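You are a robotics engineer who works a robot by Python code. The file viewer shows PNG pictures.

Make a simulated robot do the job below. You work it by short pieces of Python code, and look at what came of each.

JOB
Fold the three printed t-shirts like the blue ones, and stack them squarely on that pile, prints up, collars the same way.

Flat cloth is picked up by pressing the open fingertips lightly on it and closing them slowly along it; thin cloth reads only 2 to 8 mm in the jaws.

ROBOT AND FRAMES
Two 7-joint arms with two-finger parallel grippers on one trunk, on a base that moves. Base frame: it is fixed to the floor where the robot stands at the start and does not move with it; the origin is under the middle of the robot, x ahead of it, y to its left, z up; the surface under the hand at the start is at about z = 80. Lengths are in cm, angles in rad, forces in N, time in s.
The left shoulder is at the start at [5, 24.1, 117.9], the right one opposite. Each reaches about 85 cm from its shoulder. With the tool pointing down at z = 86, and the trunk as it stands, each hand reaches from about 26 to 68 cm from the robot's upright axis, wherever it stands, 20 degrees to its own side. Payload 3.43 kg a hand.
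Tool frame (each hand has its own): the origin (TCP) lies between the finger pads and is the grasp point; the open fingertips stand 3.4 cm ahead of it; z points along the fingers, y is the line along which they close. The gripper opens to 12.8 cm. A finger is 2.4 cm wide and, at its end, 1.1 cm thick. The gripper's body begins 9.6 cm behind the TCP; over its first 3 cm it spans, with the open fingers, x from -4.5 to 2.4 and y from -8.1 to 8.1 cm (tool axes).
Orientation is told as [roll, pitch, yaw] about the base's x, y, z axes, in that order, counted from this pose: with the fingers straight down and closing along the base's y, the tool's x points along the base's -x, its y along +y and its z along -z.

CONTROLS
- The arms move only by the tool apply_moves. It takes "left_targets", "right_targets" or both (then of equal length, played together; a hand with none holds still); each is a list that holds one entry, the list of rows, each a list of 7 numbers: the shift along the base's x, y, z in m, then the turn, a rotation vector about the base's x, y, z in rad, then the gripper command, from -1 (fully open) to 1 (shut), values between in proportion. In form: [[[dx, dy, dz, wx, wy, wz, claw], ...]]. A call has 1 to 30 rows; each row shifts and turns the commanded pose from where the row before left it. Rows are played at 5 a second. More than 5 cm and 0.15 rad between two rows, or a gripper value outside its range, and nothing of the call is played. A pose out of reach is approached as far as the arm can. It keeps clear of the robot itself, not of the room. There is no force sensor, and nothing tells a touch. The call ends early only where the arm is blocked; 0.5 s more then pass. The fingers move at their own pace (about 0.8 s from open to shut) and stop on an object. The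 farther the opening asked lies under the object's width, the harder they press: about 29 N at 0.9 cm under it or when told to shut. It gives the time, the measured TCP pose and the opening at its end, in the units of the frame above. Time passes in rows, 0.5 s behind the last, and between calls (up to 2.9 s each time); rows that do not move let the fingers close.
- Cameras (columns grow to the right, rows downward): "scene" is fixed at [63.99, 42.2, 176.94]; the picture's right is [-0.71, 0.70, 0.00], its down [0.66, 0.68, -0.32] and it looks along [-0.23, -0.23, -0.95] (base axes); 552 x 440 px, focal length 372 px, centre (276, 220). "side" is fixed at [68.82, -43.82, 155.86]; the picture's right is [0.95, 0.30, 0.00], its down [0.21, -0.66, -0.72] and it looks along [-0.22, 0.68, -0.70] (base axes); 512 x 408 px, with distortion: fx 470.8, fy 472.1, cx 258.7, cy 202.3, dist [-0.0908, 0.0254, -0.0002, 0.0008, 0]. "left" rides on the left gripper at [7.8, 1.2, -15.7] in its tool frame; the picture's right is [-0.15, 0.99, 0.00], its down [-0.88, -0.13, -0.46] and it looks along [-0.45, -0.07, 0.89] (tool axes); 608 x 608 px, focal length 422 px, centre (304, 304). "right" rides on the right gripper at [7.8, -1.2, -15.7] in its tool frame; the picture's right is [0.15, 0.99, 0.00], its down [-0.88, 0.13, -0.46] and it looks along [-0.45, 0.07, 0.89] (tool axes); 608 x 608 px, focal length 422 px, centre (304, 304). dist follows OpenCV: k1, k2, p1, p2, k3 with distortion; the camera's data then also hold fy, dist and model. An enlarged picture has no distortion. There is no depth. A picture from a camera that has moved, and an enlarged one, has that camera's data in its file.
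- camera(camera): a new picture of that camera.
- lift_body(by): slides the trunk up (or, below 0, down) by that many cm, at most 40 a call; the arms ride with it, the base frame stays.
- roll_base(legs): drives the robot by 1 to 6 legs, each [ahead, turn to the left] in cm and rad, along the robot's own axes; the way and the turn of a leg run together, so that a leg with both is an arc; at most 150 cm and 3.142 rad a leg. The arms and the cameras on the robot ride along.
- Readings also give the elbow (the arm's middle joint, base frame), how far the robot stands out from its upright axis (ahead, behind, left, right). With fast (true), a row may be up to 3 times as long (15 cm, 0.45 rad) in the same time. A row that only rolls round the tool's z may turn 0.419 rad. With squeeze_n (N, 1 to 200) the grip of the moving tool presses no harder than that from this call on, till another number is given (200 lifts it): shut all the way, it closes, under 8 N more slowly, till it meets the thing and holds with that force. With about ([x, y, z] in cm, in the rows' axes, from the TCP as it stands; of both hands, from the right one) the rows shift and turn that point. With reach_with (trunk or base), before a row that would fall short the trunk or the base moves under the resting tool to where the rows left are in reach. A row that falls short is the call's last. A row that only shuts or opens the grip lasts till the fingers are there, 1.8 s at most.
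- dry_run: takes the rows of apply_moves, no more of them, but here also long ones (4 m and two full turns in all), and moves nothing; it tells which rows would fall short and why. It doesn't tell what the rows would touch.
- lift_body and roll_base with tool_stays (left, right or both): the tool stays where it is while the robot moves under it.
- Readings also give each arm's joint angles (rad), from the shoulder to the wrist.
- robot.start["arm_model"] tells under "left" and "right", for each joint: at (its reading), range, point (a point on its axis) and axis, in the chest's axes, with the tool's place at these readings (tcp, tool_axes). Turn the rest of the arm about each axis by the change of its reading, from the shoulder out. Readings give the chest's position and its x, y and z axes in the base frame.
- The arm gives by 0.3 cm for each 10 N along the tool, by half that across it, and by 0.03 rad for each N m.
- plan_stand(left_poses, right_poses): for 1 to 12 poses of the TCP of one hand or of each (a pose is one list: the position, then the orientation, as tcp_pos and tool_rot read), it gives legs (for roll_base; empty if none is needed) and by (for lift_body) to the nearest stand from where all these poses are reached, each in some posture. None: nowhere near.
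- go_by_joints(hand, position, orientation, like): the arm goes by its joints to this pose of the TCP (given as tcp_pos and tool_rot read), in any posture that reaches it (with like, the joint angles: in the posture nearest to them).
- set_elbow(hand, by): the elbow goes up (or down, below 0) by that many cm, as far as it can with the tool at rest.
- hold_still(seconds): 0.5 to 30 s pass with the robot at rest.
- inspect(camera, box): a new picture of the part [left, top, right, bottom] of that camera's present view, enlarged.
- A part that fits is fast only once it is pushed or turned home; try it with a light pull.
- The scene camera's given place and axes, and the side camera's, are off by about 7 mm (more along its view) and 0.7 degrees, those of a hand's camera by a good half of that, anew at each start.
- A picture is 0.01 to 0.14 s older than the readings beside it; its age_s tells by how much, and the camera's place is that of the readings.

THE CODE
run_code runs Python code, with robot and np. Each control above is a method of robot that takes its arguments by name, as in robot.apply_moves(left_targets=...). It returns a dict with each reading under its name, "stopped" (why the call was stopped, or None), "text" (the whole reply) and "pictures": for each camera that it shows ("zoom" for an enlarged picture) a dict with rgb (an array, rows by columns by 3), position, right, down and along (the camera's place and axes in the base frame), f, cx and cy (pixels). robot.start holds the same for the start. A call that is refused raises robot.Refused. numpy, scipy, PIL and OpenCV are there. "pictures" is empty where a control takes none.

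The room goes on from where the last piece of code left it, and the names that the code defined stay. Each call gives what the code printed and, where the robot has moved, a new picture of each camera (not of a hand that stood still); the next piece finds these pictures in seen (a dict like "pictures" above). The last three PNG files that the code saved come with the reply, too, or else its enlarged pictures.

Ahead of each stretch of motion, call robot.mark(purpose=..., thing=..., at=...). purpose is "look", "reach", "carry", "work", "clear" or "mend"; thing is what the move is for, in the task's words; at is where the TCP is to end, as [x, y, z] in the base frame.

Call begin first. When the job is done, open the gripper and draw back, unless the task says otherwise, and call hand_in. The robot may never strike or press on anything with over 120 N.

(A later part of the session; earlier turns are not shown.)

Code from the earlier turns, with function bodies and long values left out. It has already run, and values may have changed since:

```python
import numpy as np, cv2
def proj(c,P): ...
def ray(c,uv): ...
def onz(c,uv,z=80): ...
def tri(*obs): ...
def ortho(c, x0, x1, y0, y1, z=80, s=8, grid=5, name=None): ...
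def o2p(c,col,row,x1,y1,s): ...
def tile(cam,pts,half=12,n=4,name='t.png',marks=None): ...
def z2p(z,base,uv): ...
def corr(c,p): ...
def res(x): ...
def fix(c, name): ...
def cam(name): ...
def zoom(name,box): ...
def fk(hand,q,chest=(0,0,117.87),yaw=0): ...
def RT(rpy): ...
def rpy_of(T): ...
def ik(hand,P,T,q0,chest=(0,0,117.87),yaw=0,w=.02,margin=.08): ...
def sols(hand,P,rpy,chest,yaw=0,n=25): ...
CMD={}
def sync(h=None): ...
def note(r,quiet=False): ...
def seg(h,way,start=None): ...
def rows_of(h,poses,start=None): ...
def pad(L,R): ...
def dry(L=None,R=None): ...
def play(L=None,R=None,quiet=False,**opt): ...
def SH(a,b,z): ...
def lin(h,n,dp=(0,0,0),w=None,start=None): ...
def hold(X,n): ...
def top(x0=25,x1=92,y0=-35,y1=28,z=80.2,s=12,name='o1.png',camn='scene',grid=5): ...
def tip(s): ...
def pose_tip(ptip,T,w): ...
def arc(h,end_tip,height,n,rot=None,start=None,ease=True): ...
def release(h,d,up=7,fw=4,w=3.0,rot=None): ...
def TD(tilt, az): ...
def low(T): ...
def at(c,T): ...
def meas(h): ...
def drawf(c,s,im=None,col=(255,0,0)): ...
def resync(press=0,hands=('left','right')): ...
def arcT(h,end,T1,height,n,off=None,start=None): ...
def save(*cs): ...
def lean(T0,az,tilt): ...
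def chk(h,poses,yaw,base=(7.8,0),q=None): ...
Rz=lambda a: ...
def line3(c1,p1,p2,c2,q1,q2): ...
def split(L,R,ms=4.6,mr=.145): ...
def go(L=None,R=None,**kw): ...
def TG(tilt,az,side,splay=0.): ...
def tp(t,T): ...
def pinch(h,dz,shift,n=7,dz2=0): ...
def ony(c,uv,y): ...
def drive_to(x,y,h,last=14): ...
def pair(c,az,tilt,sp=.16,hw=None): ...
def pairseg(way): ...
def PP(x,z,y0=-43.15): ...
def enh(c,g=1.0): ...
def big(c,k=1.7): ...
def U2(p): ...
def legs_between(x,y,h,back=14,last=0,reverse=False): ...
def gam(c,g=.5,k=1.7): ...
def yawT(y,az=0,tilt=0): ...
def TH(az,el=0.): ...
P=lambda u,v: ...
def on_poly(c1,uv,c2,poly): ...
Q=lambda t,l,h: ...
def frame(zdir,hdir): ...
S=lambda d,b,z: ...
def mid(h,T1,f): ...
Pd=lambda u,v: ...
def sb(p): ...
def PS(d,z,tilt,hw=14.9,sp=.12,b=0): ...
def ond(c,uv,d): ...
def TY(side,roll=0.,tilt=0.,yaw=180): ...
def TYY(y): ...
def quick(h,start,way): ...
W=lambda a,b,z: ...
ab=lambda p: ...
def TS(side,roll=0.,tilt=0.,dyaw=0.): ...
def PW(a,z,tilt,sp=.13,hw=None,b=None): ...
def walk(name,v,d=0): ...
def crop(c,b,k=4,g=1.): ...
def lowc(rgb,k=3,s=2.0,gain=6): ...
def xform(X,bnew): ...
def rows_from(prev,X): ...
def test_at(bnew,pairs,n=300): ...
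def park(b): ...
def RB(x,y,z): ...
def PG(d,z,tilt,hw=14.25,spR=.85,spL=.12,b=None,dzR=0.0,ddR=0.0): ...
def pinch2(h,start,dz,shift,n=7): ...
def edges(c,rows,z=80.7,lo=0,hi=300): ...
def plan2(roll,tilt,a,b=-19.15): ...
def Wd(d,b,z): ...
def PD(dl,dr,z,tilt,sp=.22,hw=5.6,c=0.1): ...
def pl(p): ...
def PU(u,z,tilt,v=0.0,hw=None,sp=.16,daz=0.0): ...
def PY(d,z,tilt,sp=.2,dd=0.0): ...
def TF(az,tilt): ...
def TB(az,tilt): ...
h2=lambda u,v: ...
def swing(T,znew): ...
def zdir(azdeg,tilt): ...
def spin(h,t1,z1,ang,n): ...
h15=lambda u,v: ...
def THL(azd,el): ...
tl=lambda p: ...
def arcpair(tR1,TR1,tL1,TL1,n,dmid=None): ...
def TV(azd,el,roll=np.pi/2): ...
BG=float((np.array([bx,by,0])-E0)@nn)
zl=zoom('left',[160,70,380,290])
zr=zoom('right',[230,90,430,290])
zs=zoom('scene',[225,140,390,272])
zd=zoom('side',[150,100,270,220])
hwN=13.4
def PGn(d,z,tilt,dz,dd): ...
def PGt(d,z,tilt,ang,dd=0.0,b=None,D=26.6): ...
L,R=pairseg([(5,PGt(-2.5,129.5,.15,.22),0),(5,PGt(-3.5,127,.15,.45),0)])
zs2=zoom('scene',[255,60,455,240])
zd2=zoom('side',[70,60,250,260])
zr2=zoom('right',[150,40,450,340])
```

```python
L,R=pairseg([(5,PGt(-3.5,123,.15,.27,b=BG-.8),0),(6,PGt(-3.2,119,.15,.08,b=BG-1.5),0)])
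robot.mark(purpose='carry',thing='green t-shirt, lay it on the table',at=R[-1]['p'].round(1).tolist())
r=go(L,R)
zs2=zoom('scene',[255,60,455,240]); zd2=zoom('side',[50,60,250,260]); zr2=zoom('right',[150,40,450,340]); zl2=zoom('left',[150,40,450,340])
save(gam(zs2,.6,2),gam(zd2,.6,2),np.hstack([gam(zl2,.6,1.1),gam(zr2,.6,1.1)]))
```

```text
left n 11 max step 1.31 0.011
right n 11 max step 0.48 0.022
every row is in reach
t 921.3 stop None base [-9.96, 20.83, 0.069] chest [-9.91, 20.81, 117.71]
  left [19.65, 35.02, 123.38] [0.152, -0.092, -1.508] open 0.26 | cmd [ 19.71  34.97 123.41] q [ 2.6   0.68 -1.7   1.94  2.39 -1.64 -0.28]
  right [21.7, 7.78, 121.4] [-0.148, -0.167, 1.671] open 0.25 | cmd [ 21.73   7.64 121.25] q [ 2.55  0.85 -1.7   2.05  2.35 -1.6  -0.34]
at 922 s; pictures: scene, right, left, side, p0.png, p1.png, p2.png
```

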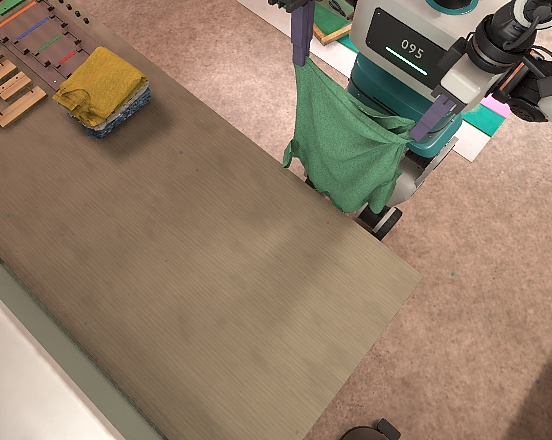

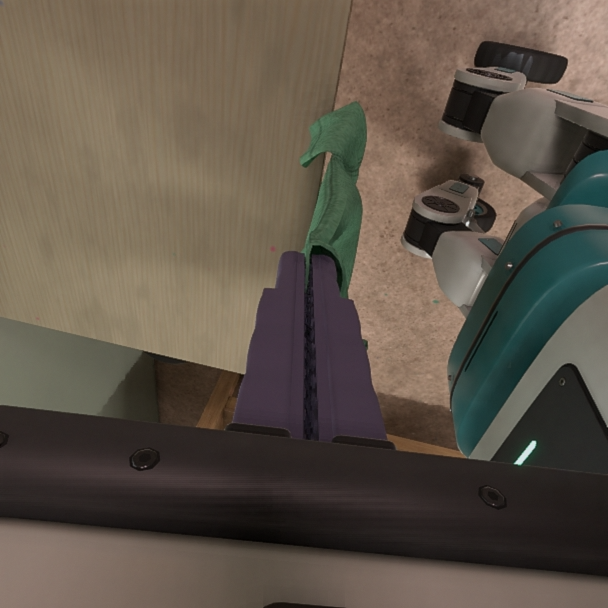

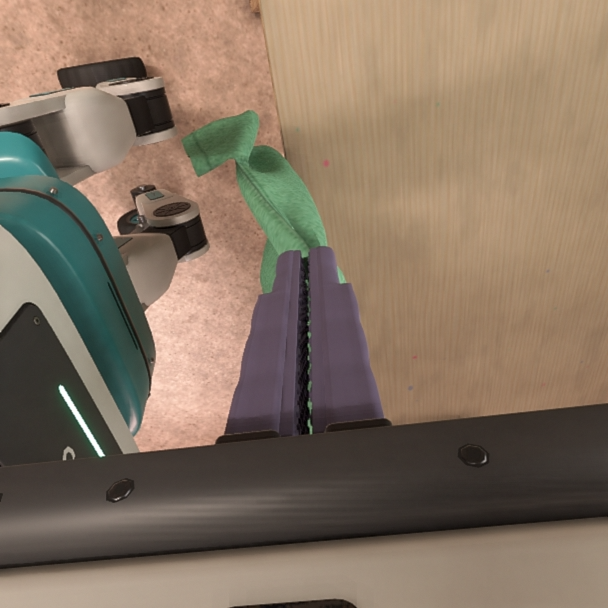

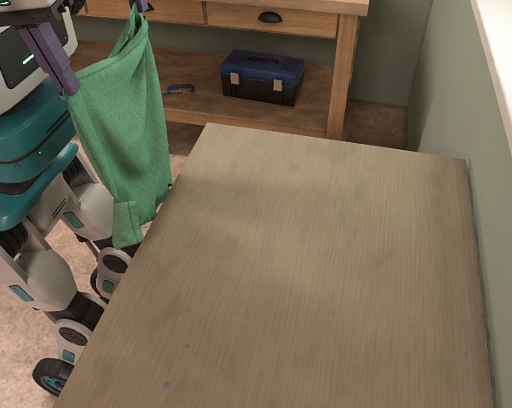

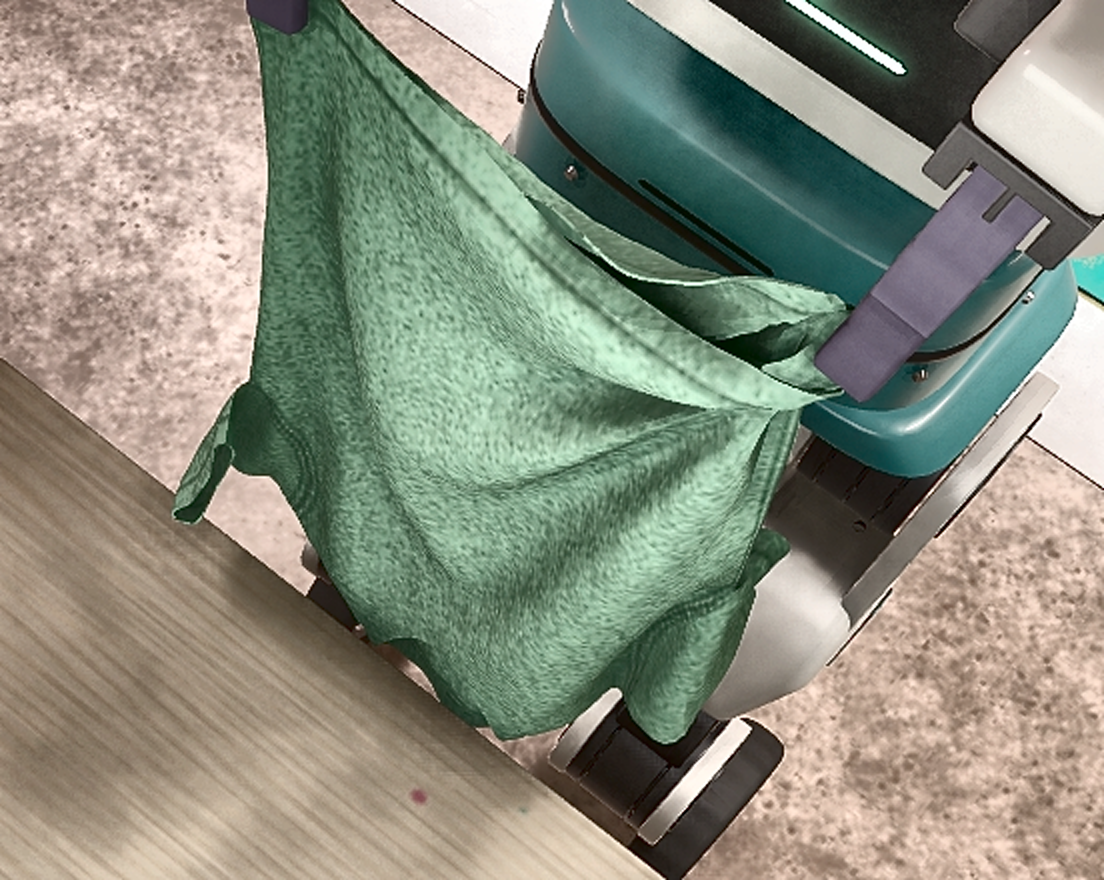

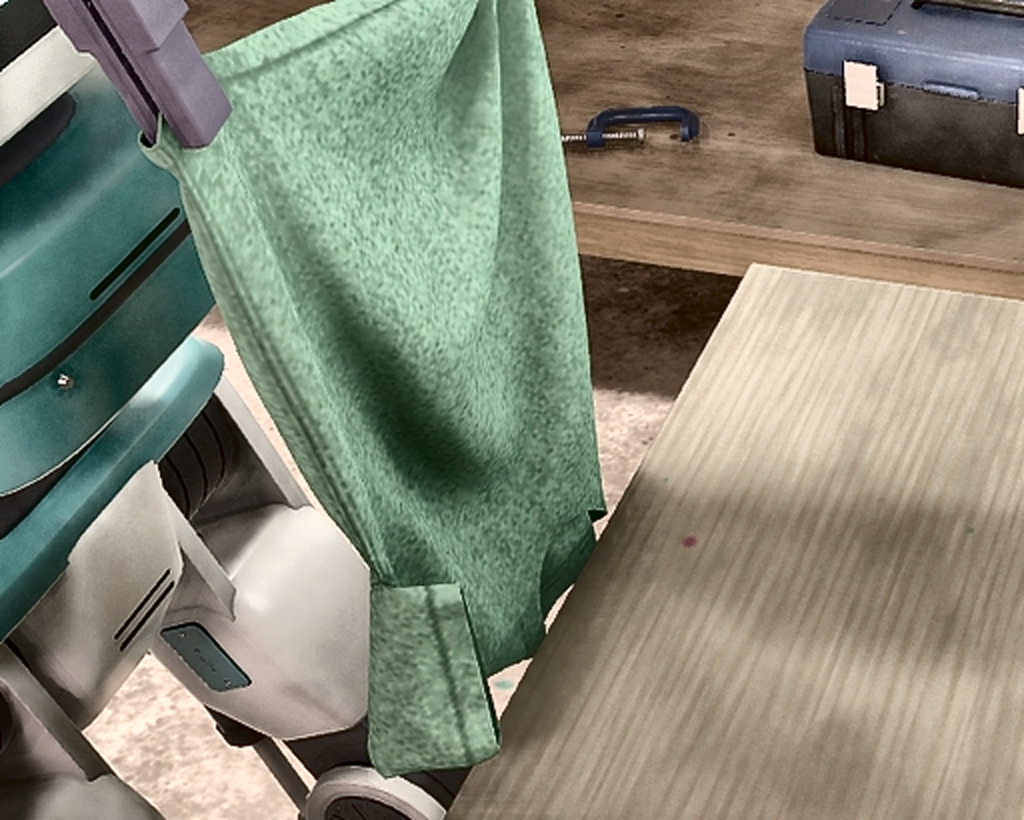

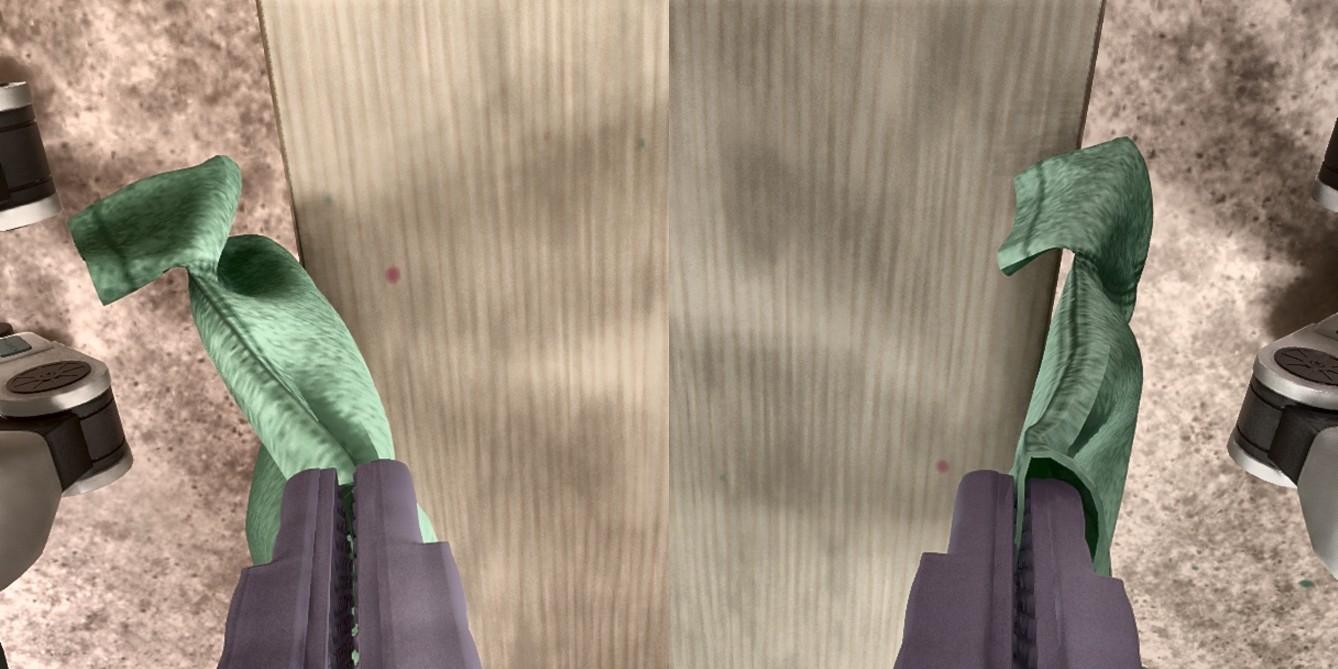

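```python
L,R=pairseg([(4,PGt(-1.5,118,.15,.24,b=BG-1),0),(5,PGt(3,114,.12,.24,b=BG+1.2),0),(5,PGt(8.5,109,.08,.12,dd=.5,b=BG+3),0)])
r=go(L,R)
zs2=zoom('scene',[215,70,435,260]); zd2=zoom('side',[80,60,280,280]); zr2=zoom('right',[200,40,520,360]); zl2=zoom('left',[80,40,400,360])
save(gam(zs2,.6,2),gam(zd2,.6,2),np.hstack([gam(zl2,.6,1.1),gam(zr2,.6,1.1)]))
```

```text
left n 14 max step 1.96 0.012
right n 14 max step 1.46 0.024
every row is in reach
t 927.0 stop None base [-9.96, 20.82, 0.069] chest [-9.95, 20.76, 117.73]
  left [31.29, 40.42, 113.85] [0.089, -0.085, -1.508] open 0.26 | cmd [ 31.04  40.22 113.97] q [ 2.33  0.72 -1.89  1.81  2.12 -1.52 -0.55]
  right [33.45, 13.07, 110.73] [-0.078, -0.198, 1.665] open 0.25 | cmd [ 33.55  12.99 110.73] q [ 2.22  0.65 -1.86  1.82  2.12 -1.36 -0.5 ]
at 927 s; pictures: scene, right, left, side, p0.png, p1.png, p2.png
```

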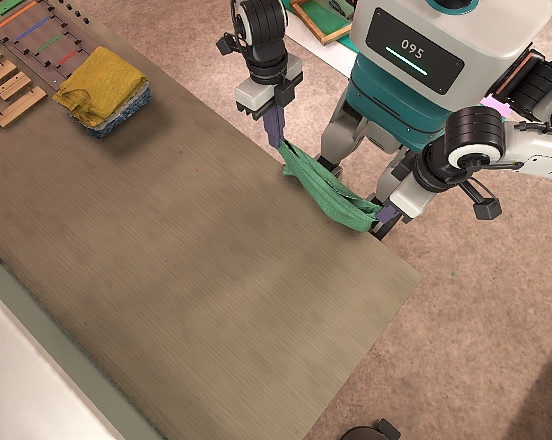

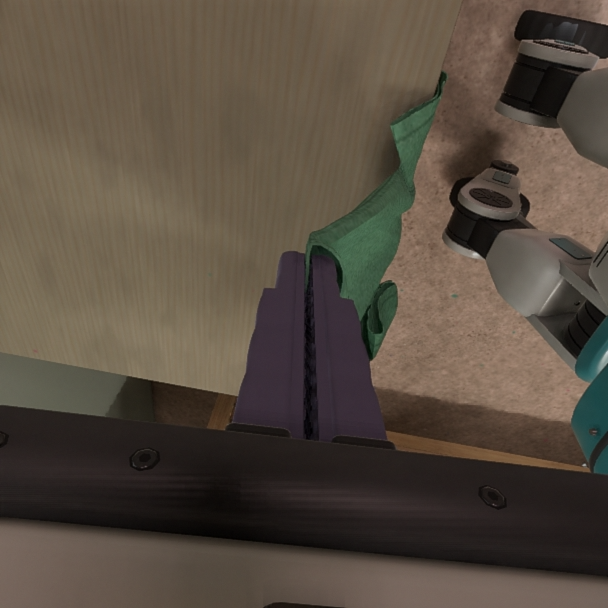

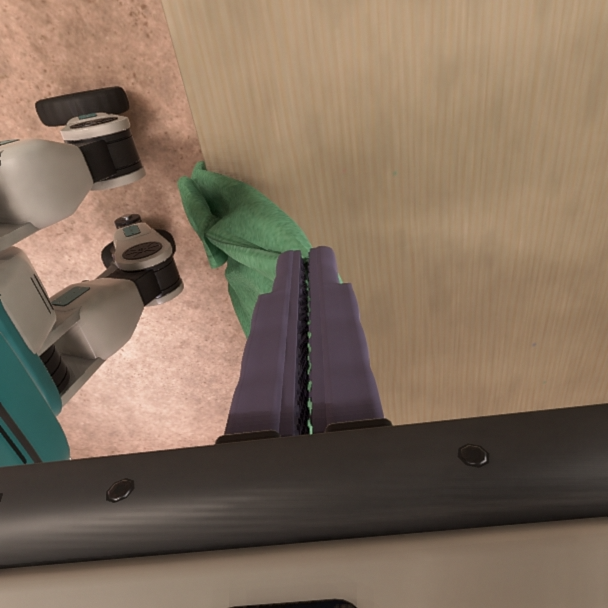

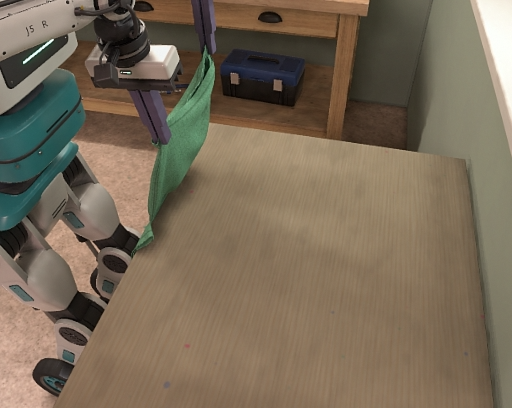

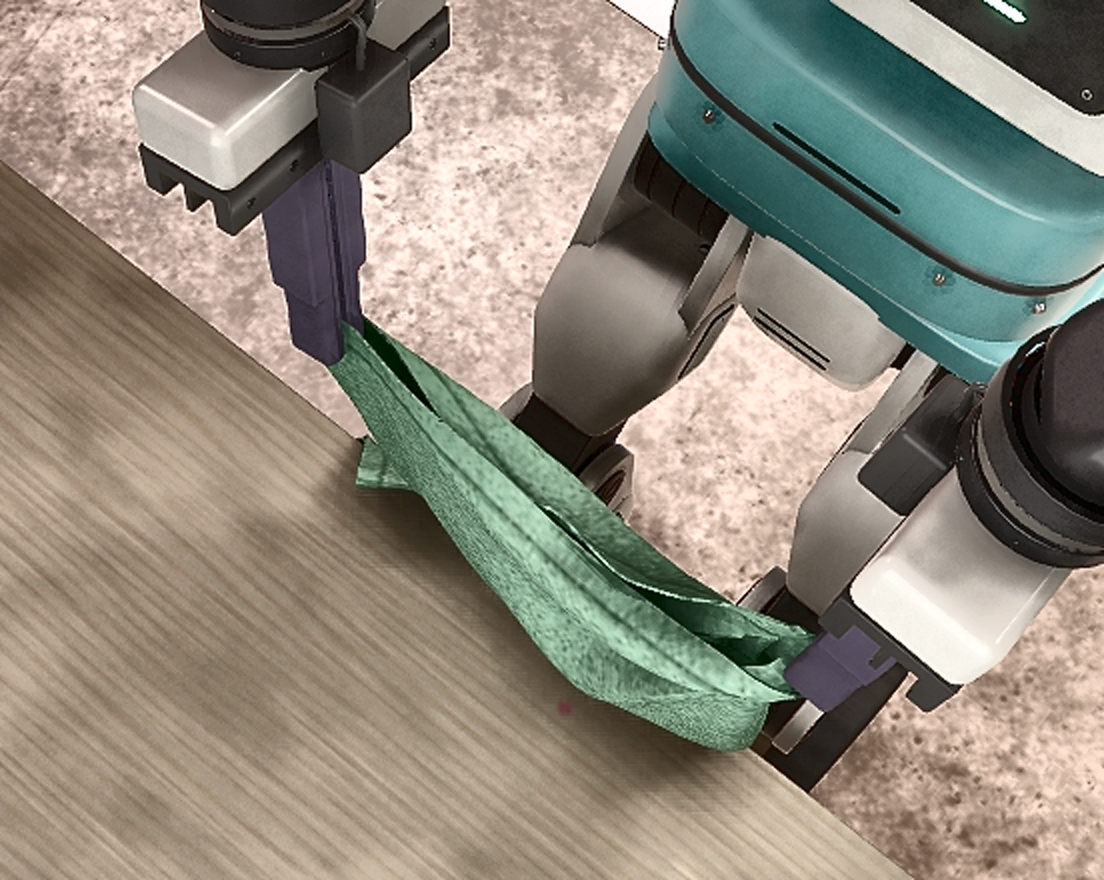

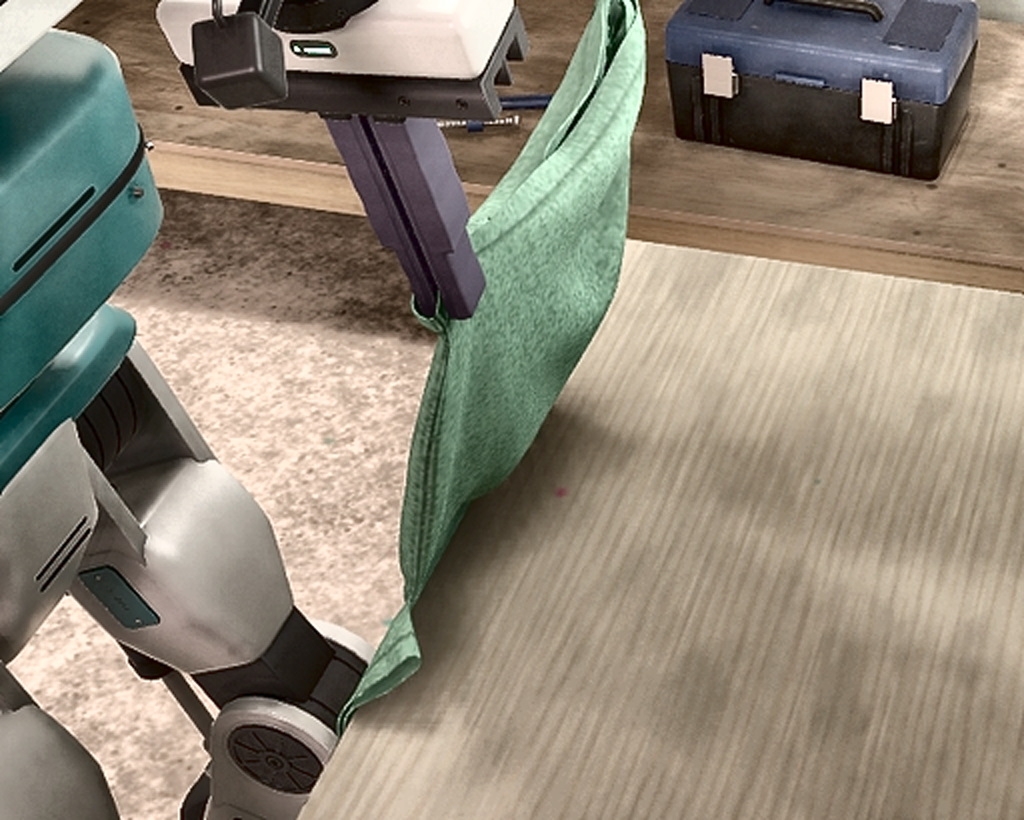

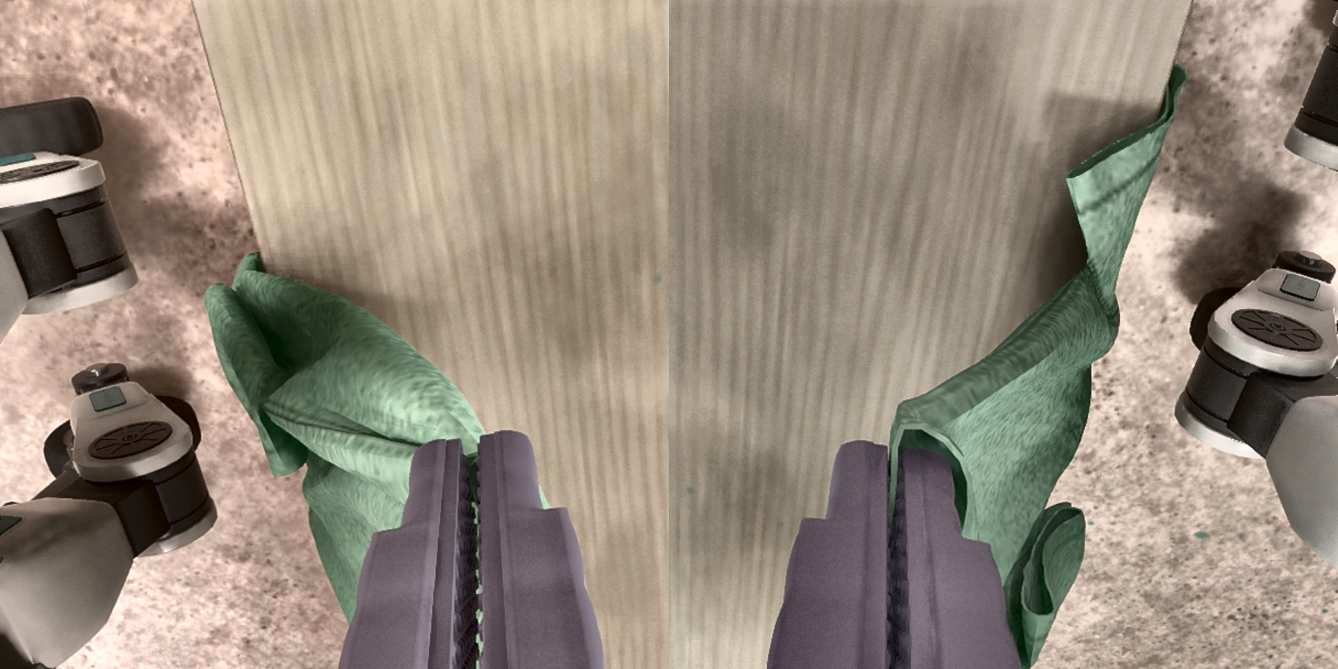

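```python
def PGt(d,z,tilt,ang,dd=0.0,b=None,D=26.6):
    """ang>0: left hand higher"""
    a1=max(ang,0); a2=max(-ang,0)
    return PG(d-dd/2,z+D/2*np.sin(ang),tilt,hw=D/2*np.cos(ang),spR=.12+a1*.6-a2*.3,spL=.12-a1*.3+a2*.6,dzR=-D*np.sin(ang),ddR=dd,b=b)
L,R=pairseg([(4,PGt(8.5,109.3,.08,-.1,dd=1,b=BG+5.5),0),(5,PGt(8.5,109.6,.08,-.36,dd=1.5,b=BG+8),0)])
r=go(L,R)
zs2=zoom('scene',[245,100,465,280]); zd2=zoom('side',[80,60,280,280]); zr2=zoom('right',[200,40,520,360]); zl2=zoom('left',[80,40,400,360])
save(gam(zs2,.6,2),gam(zd2,.6,2),np.hstack([gam(zl2,.6,1.1),gam(zr2,.6,1.1)]))
```

```text
left n 9 max step 1.06 0.031
right n 9 max step 1.1 0.026
every row is in reach
t 930.8 stop None base [-9.96, 20.83, 0.069] chest [-9.92, 20.77, 117.75]
  left [30.19, 45.24, 108.12] [0.08, -0.335, -1.522] open 0.26 | cmd [ 30.19  45.25 108.11] q [ 2.19  1.07 -1.91  1.95  2.08 -1.37 -0.74]
  right [33.54, 19.48, 117.75] [-0.082, -0.015, 1.648] open 0.25 | cmd [ 33.58  19.37 117.67] q [ 2.33  0.29 -1.82  1.49  2.22 -1.58 -0.45]
at 931 s; pictures: scene, right, left, side, p0.png, p1.png, p2.png
```

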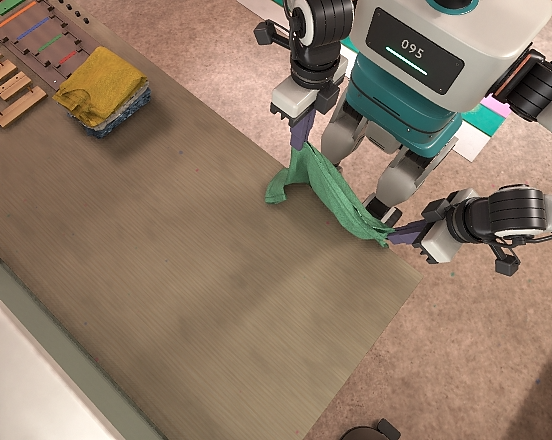

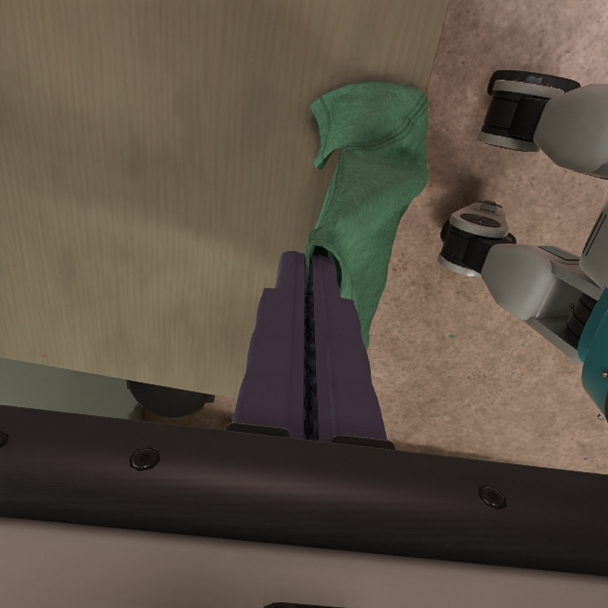

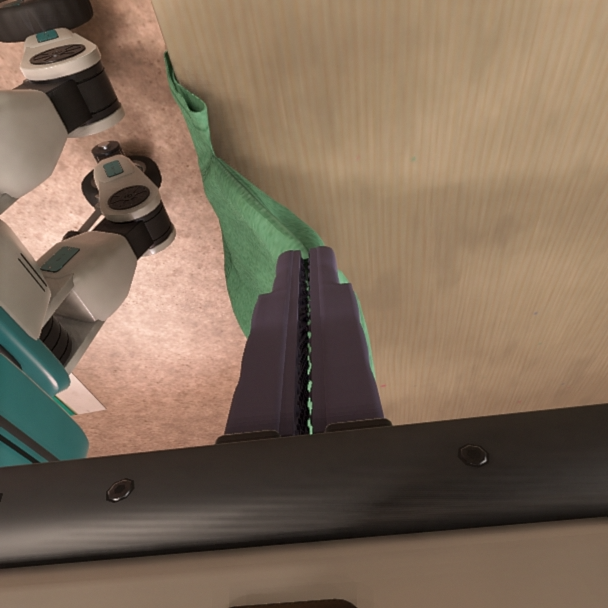

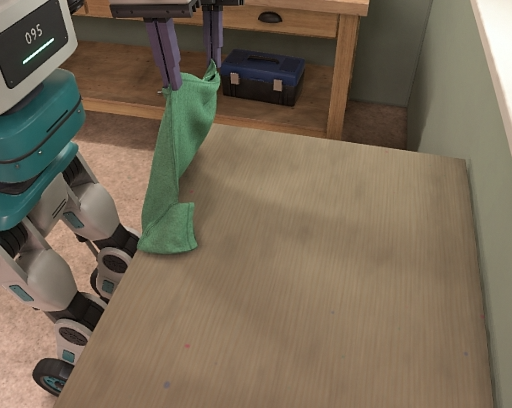

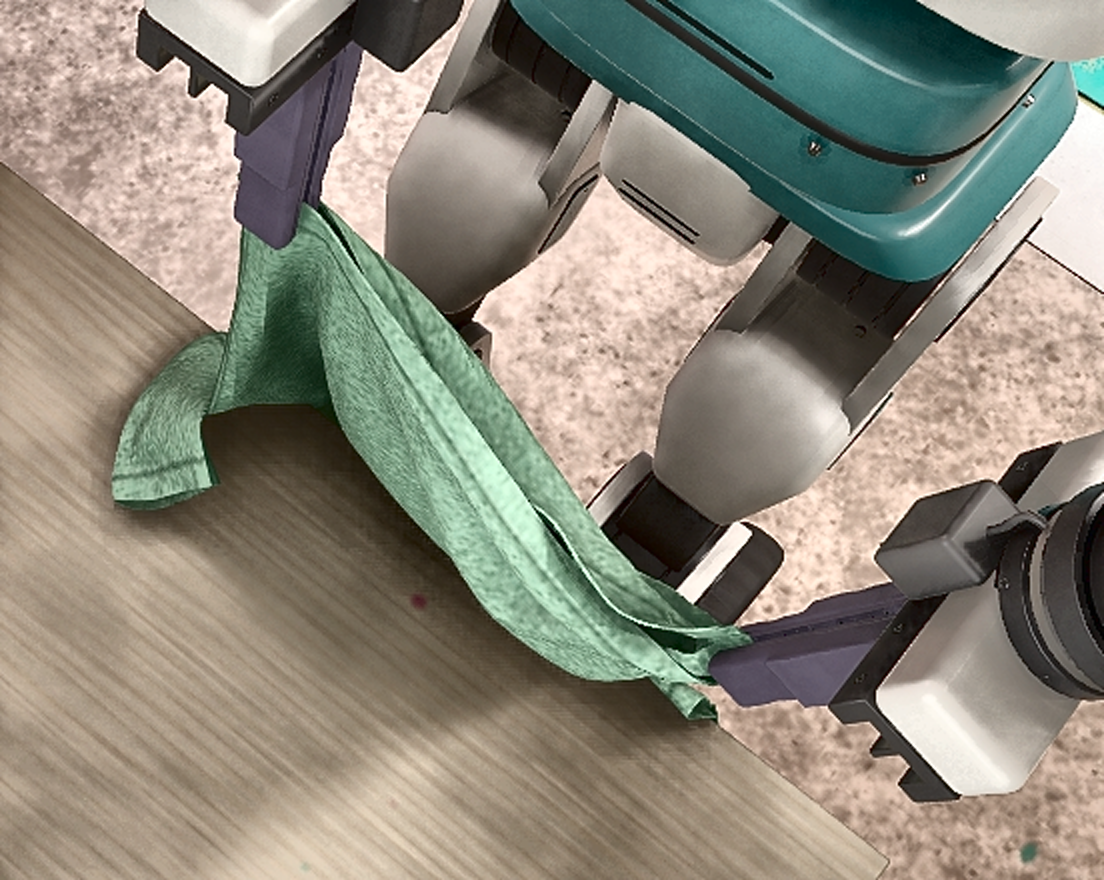

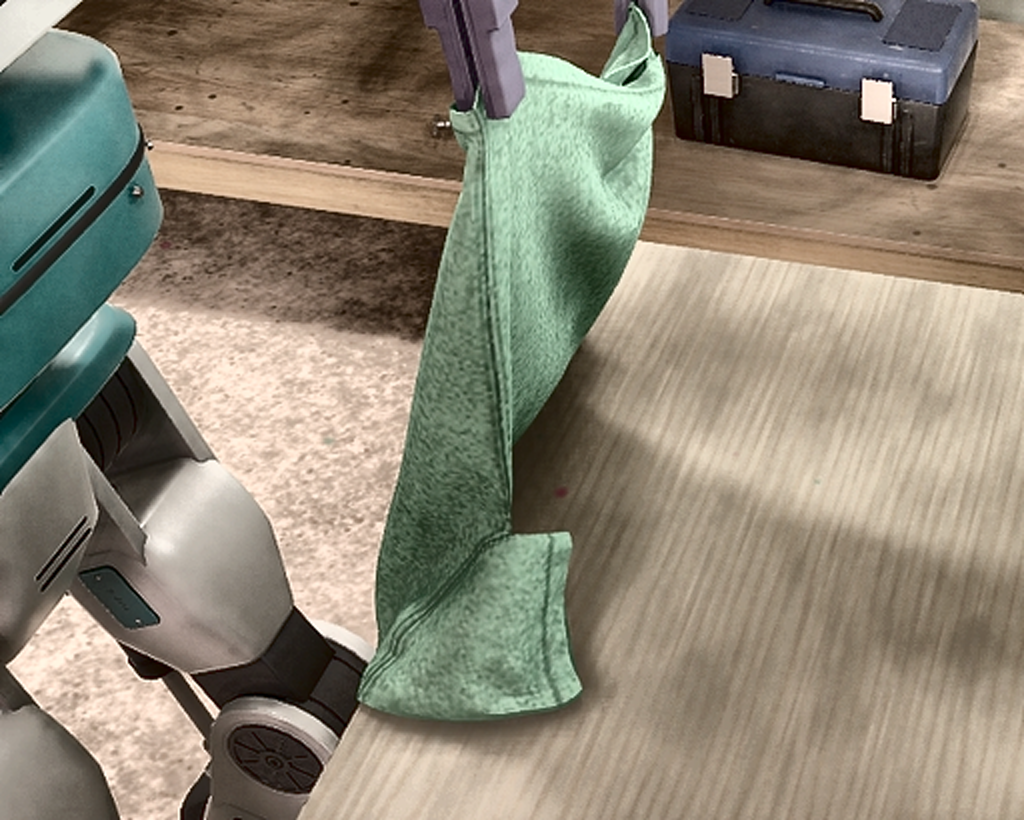

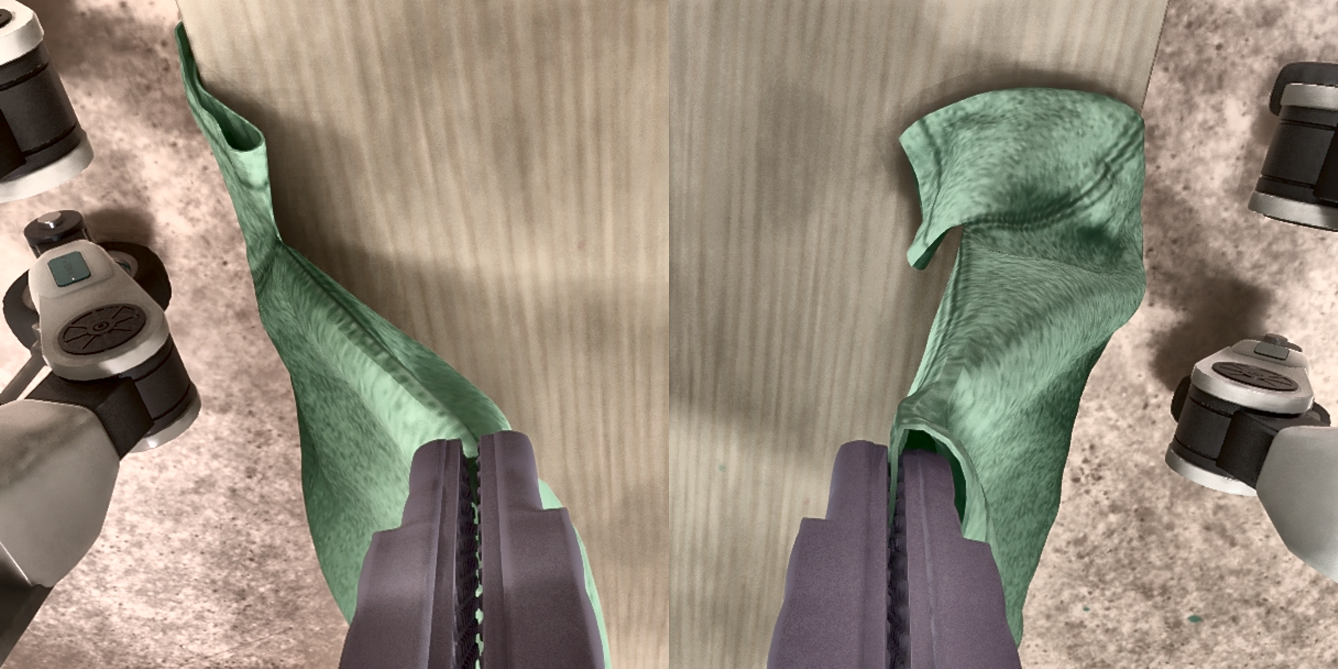

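```python
L,R=pairseg([(5,PGt(10.5,106.8,.06,-.1,dd=1.2,b=BG+6),0),(7,PGt(17,100.5,0,-.055,dd=1.4,b=BG+4.5),0)])
r=go(L,R)
zs2=zoom('scene',[195,100,435,290]); zd2=zoom('side',[80,60,300,280]); zr2=zoom('right',[250,40,570,360]); zl2=zoom('left',[30,40,350,360])
save(gam(zs2,.6,2),gam(zd2,.6,2),np.hstack([gam(zl2,.6,1.1),gam(zr2,.6,1.1)]))
```

```text
left n 12 max step 1.79 0.031
right n 12 max step 1.54 0.016
every row is in reach
t 934.0 stop None base [-9.96, 20.83, 0.069] chest [-9.94, 20.79, 117.73]
  left [39.16, 42.53, 103.03] [0.003, -0.159, -1.491] open 0.26 | cmd [ 39.21  42.64 103.13] q [ 2.02  0.68 -1.96  1.55  2.03 -1.38 -0.78]
  right [42.55, 15.46, 104.58] [0.005, -0.105, 1.648] open 0.25 | cmd [ 42.61  15.38 104.61] q [ 2.01  0.37 -1.93  1.35  2.09 -1.41 -0.7 ]
at 934 s; pictures: scene, right, left, side, p0.png, p1.png, p2.png
```

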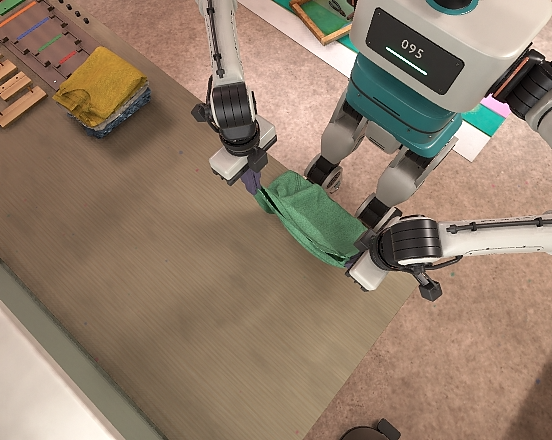

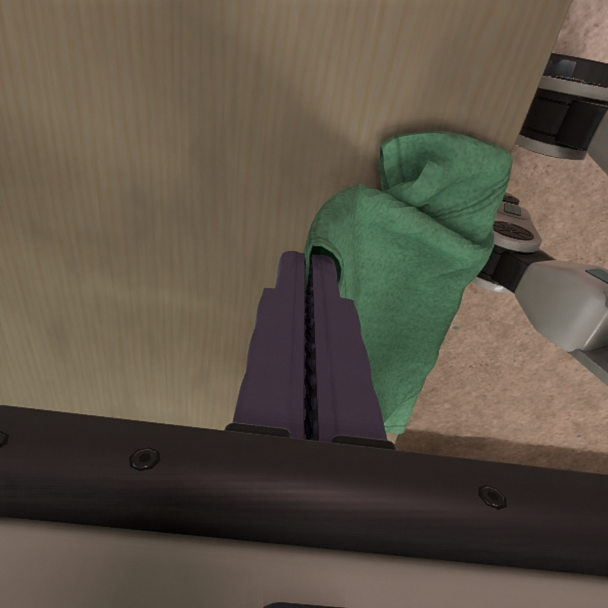

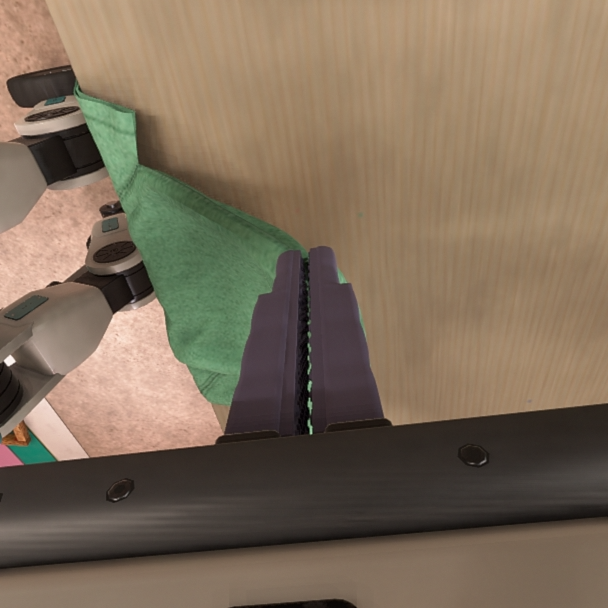

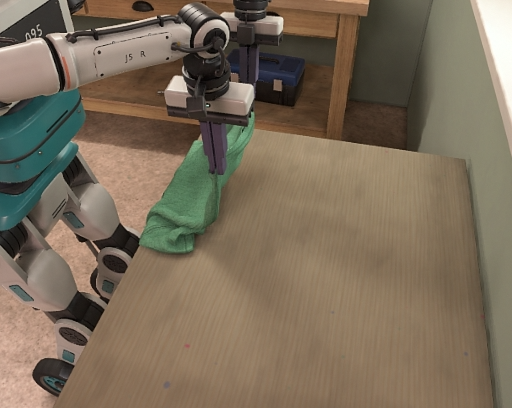

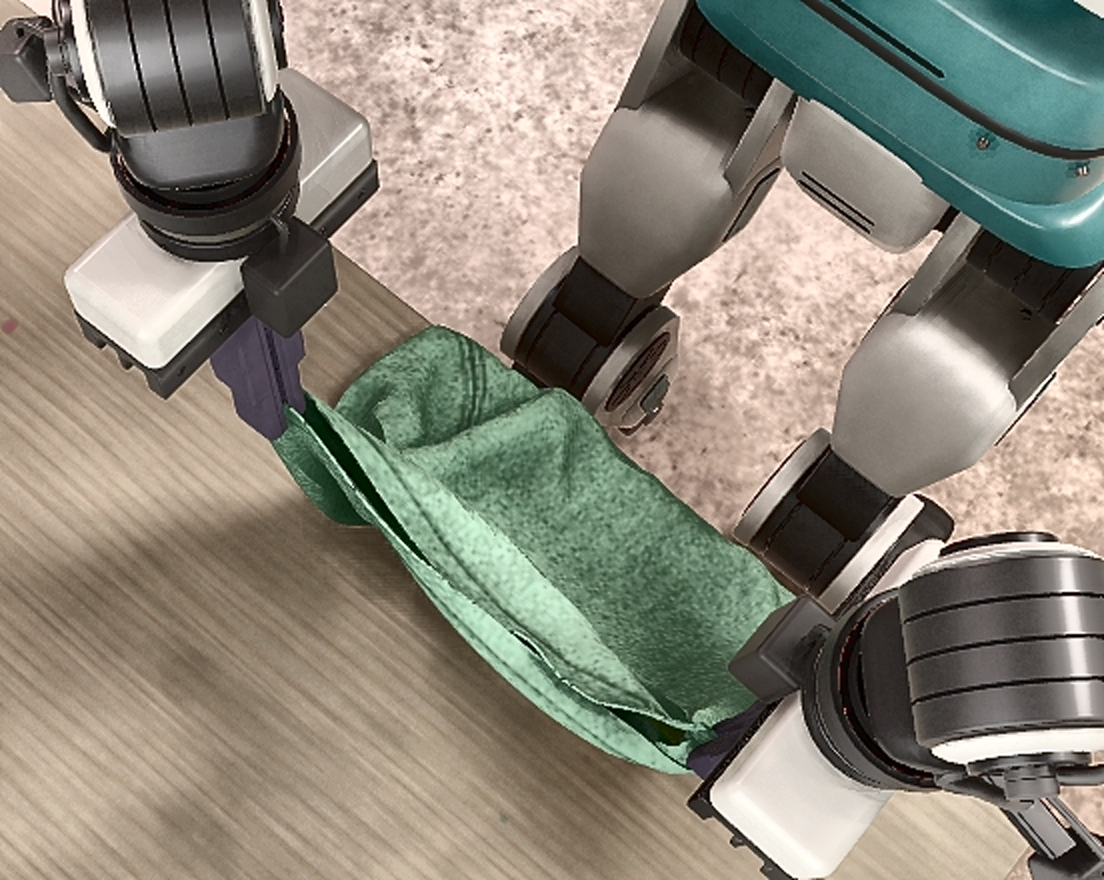

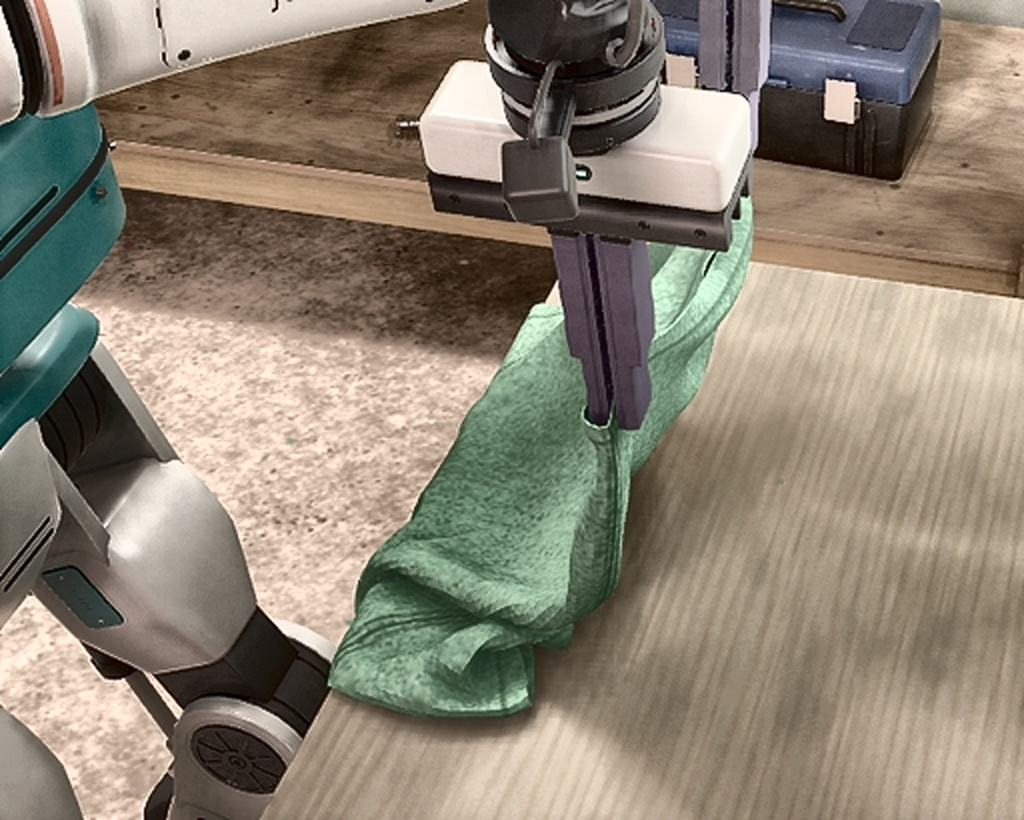

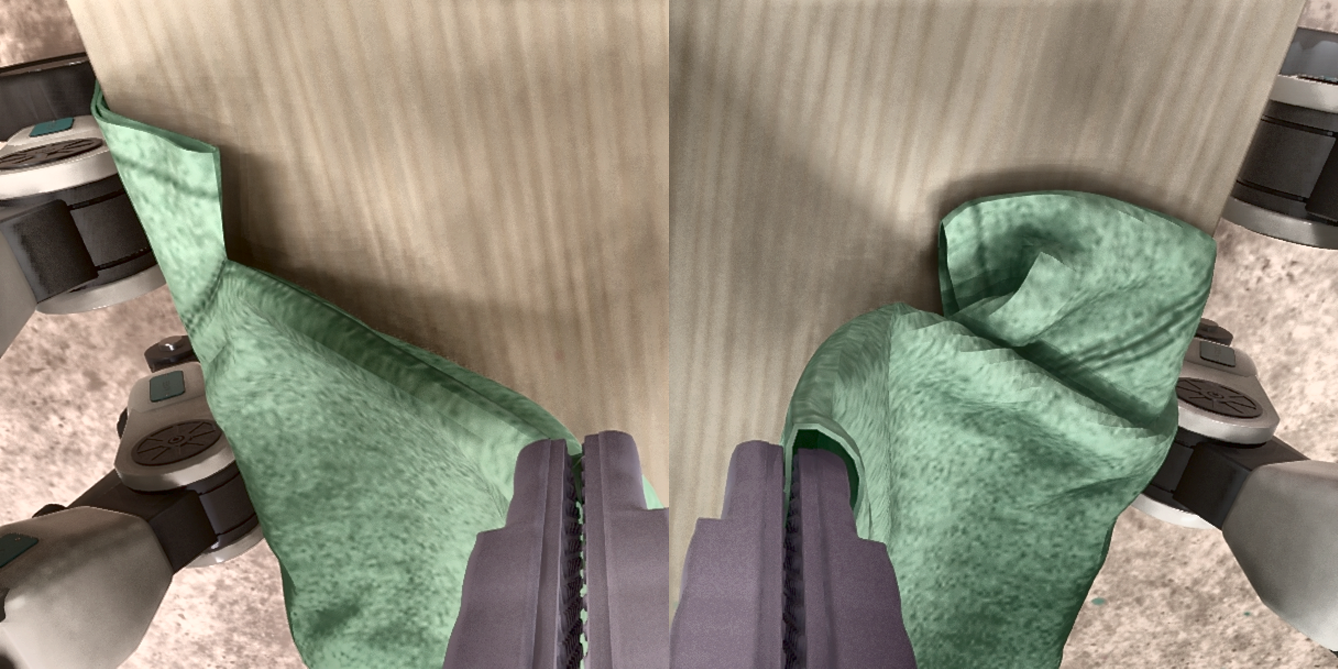

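```python
print('L armpit',sb(onz(seen['left'] if 0 else cam('left'),(140,165),83)),'L cuff',sb(onz(cam('left'),(78,85),80)))
cr=cam('right'); print('R shoulder',sb(onz(cr,(510,152),80.5)),'R cuff top',sb(onz(cr,(382,148),80.5)),'R armpit',sb(onz(cr,(425,205),81.5)))
print(sb(tip(meas('left'))),sb(tip(meas('right'))))
```

```text
L armpit [ 3.7 40.8 83. ] L cuff [ 0.  46.6 80. ]
R shoulder [ 0.5  8.8 80.5] R cuff top [11.6 10.2 80.5] R armpit [ 6.6 14.3 81.5]
[16.3 38.9 99.7] [ 17.6  12.6 101.2]
at 936 s; pictures: none, as the robot has not moved
```

```python
r=note(robot.roll_base(legs=[[7.7,.33],[7.7,-.33]],tool_stays='both')); resync(); CMD['left']['w']=0; CMD['right']['w']=0
print(sb(tip(meas('left'))),sb(tip(meas('right'))))
BGs=BG+4.5
def PGn(d,z,tilt,dz,dd,hw=13.3): return PG(d-dd/2,z-dz/2,tilt,hw=hw,spR=.12,spL=.12,dzR=dz,ddR=dd,b=BGs)
L,R=pairseg([(8,PGn(27,91,-.08,.8,2.2),0),(6,PGn(33.5,85,-.15,.4,2.6),0)])
robot.mark(purpose='carry',thing='green t-shirt, lay it on the table',at=R[-1]['p'].round(1).tolist())
r=go(L,R)
zr2=zoom('right',[250,40,608,400]); zl2=zoom('left',[0,40,360,400]); zd2=zoom('side',[100,100,340,300])
top(15,72,-5,60,s=14,name='o1.png')
save(np.hstack([gam(zl2,.6,1.1),gam(zr2,.6,1.1)]),gam(zd2,.6,2))
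```

```text
t 942.2 stop None base [5.31, 24.42, 0.069] chest [5.07, 24.37, 117.66]
  left [39.58, 42.63, 103.09] [-0.005, -0.152, -1.497] open 0.26 | cmd [ 39.21  42.64 103.13] q [ 2.2   0.86 -1.98  2.16  2.02 -1.3  -0.39]
  right [42.69, 15.54, 104.7] [-0.002, -0.103, 1.648] open 0.25 | cmd [ 42.61  15.38 104.61] q [ 2.21  0.65 -1.94  2.04  2.07 -1.3  -0.34]
[16.7 39.  99.7] [ 17.8  12.6 101.3]
left n 14 max step 1.74 0.012
right n 14 max step 1.95 0.012
every row is in reach
t 945.7 stop None base [5.31, 24.42, 0.069] chest [4.85, 24.42, 117.87]
  left [55.36, 43.75, 88.36] [-0.15, -0.119, -1.482] open 0.26 | cmd [55.58 43.75 88.14] q [ 1.72  0.48 -2.03  1.31  2.01 -1.26 -0.86]
  right [60.23, 16.55, 88.51] [0.152, -0.122, 1.629] open 0.25 | cmd [60.18 16.6  88.54] q [ 1.67  0.3  -2.    1.07  2.05 -1.31 -0.92]
at 946 s; pictures: scene, right, left, side, o1.png, p0.png, p1.png
```

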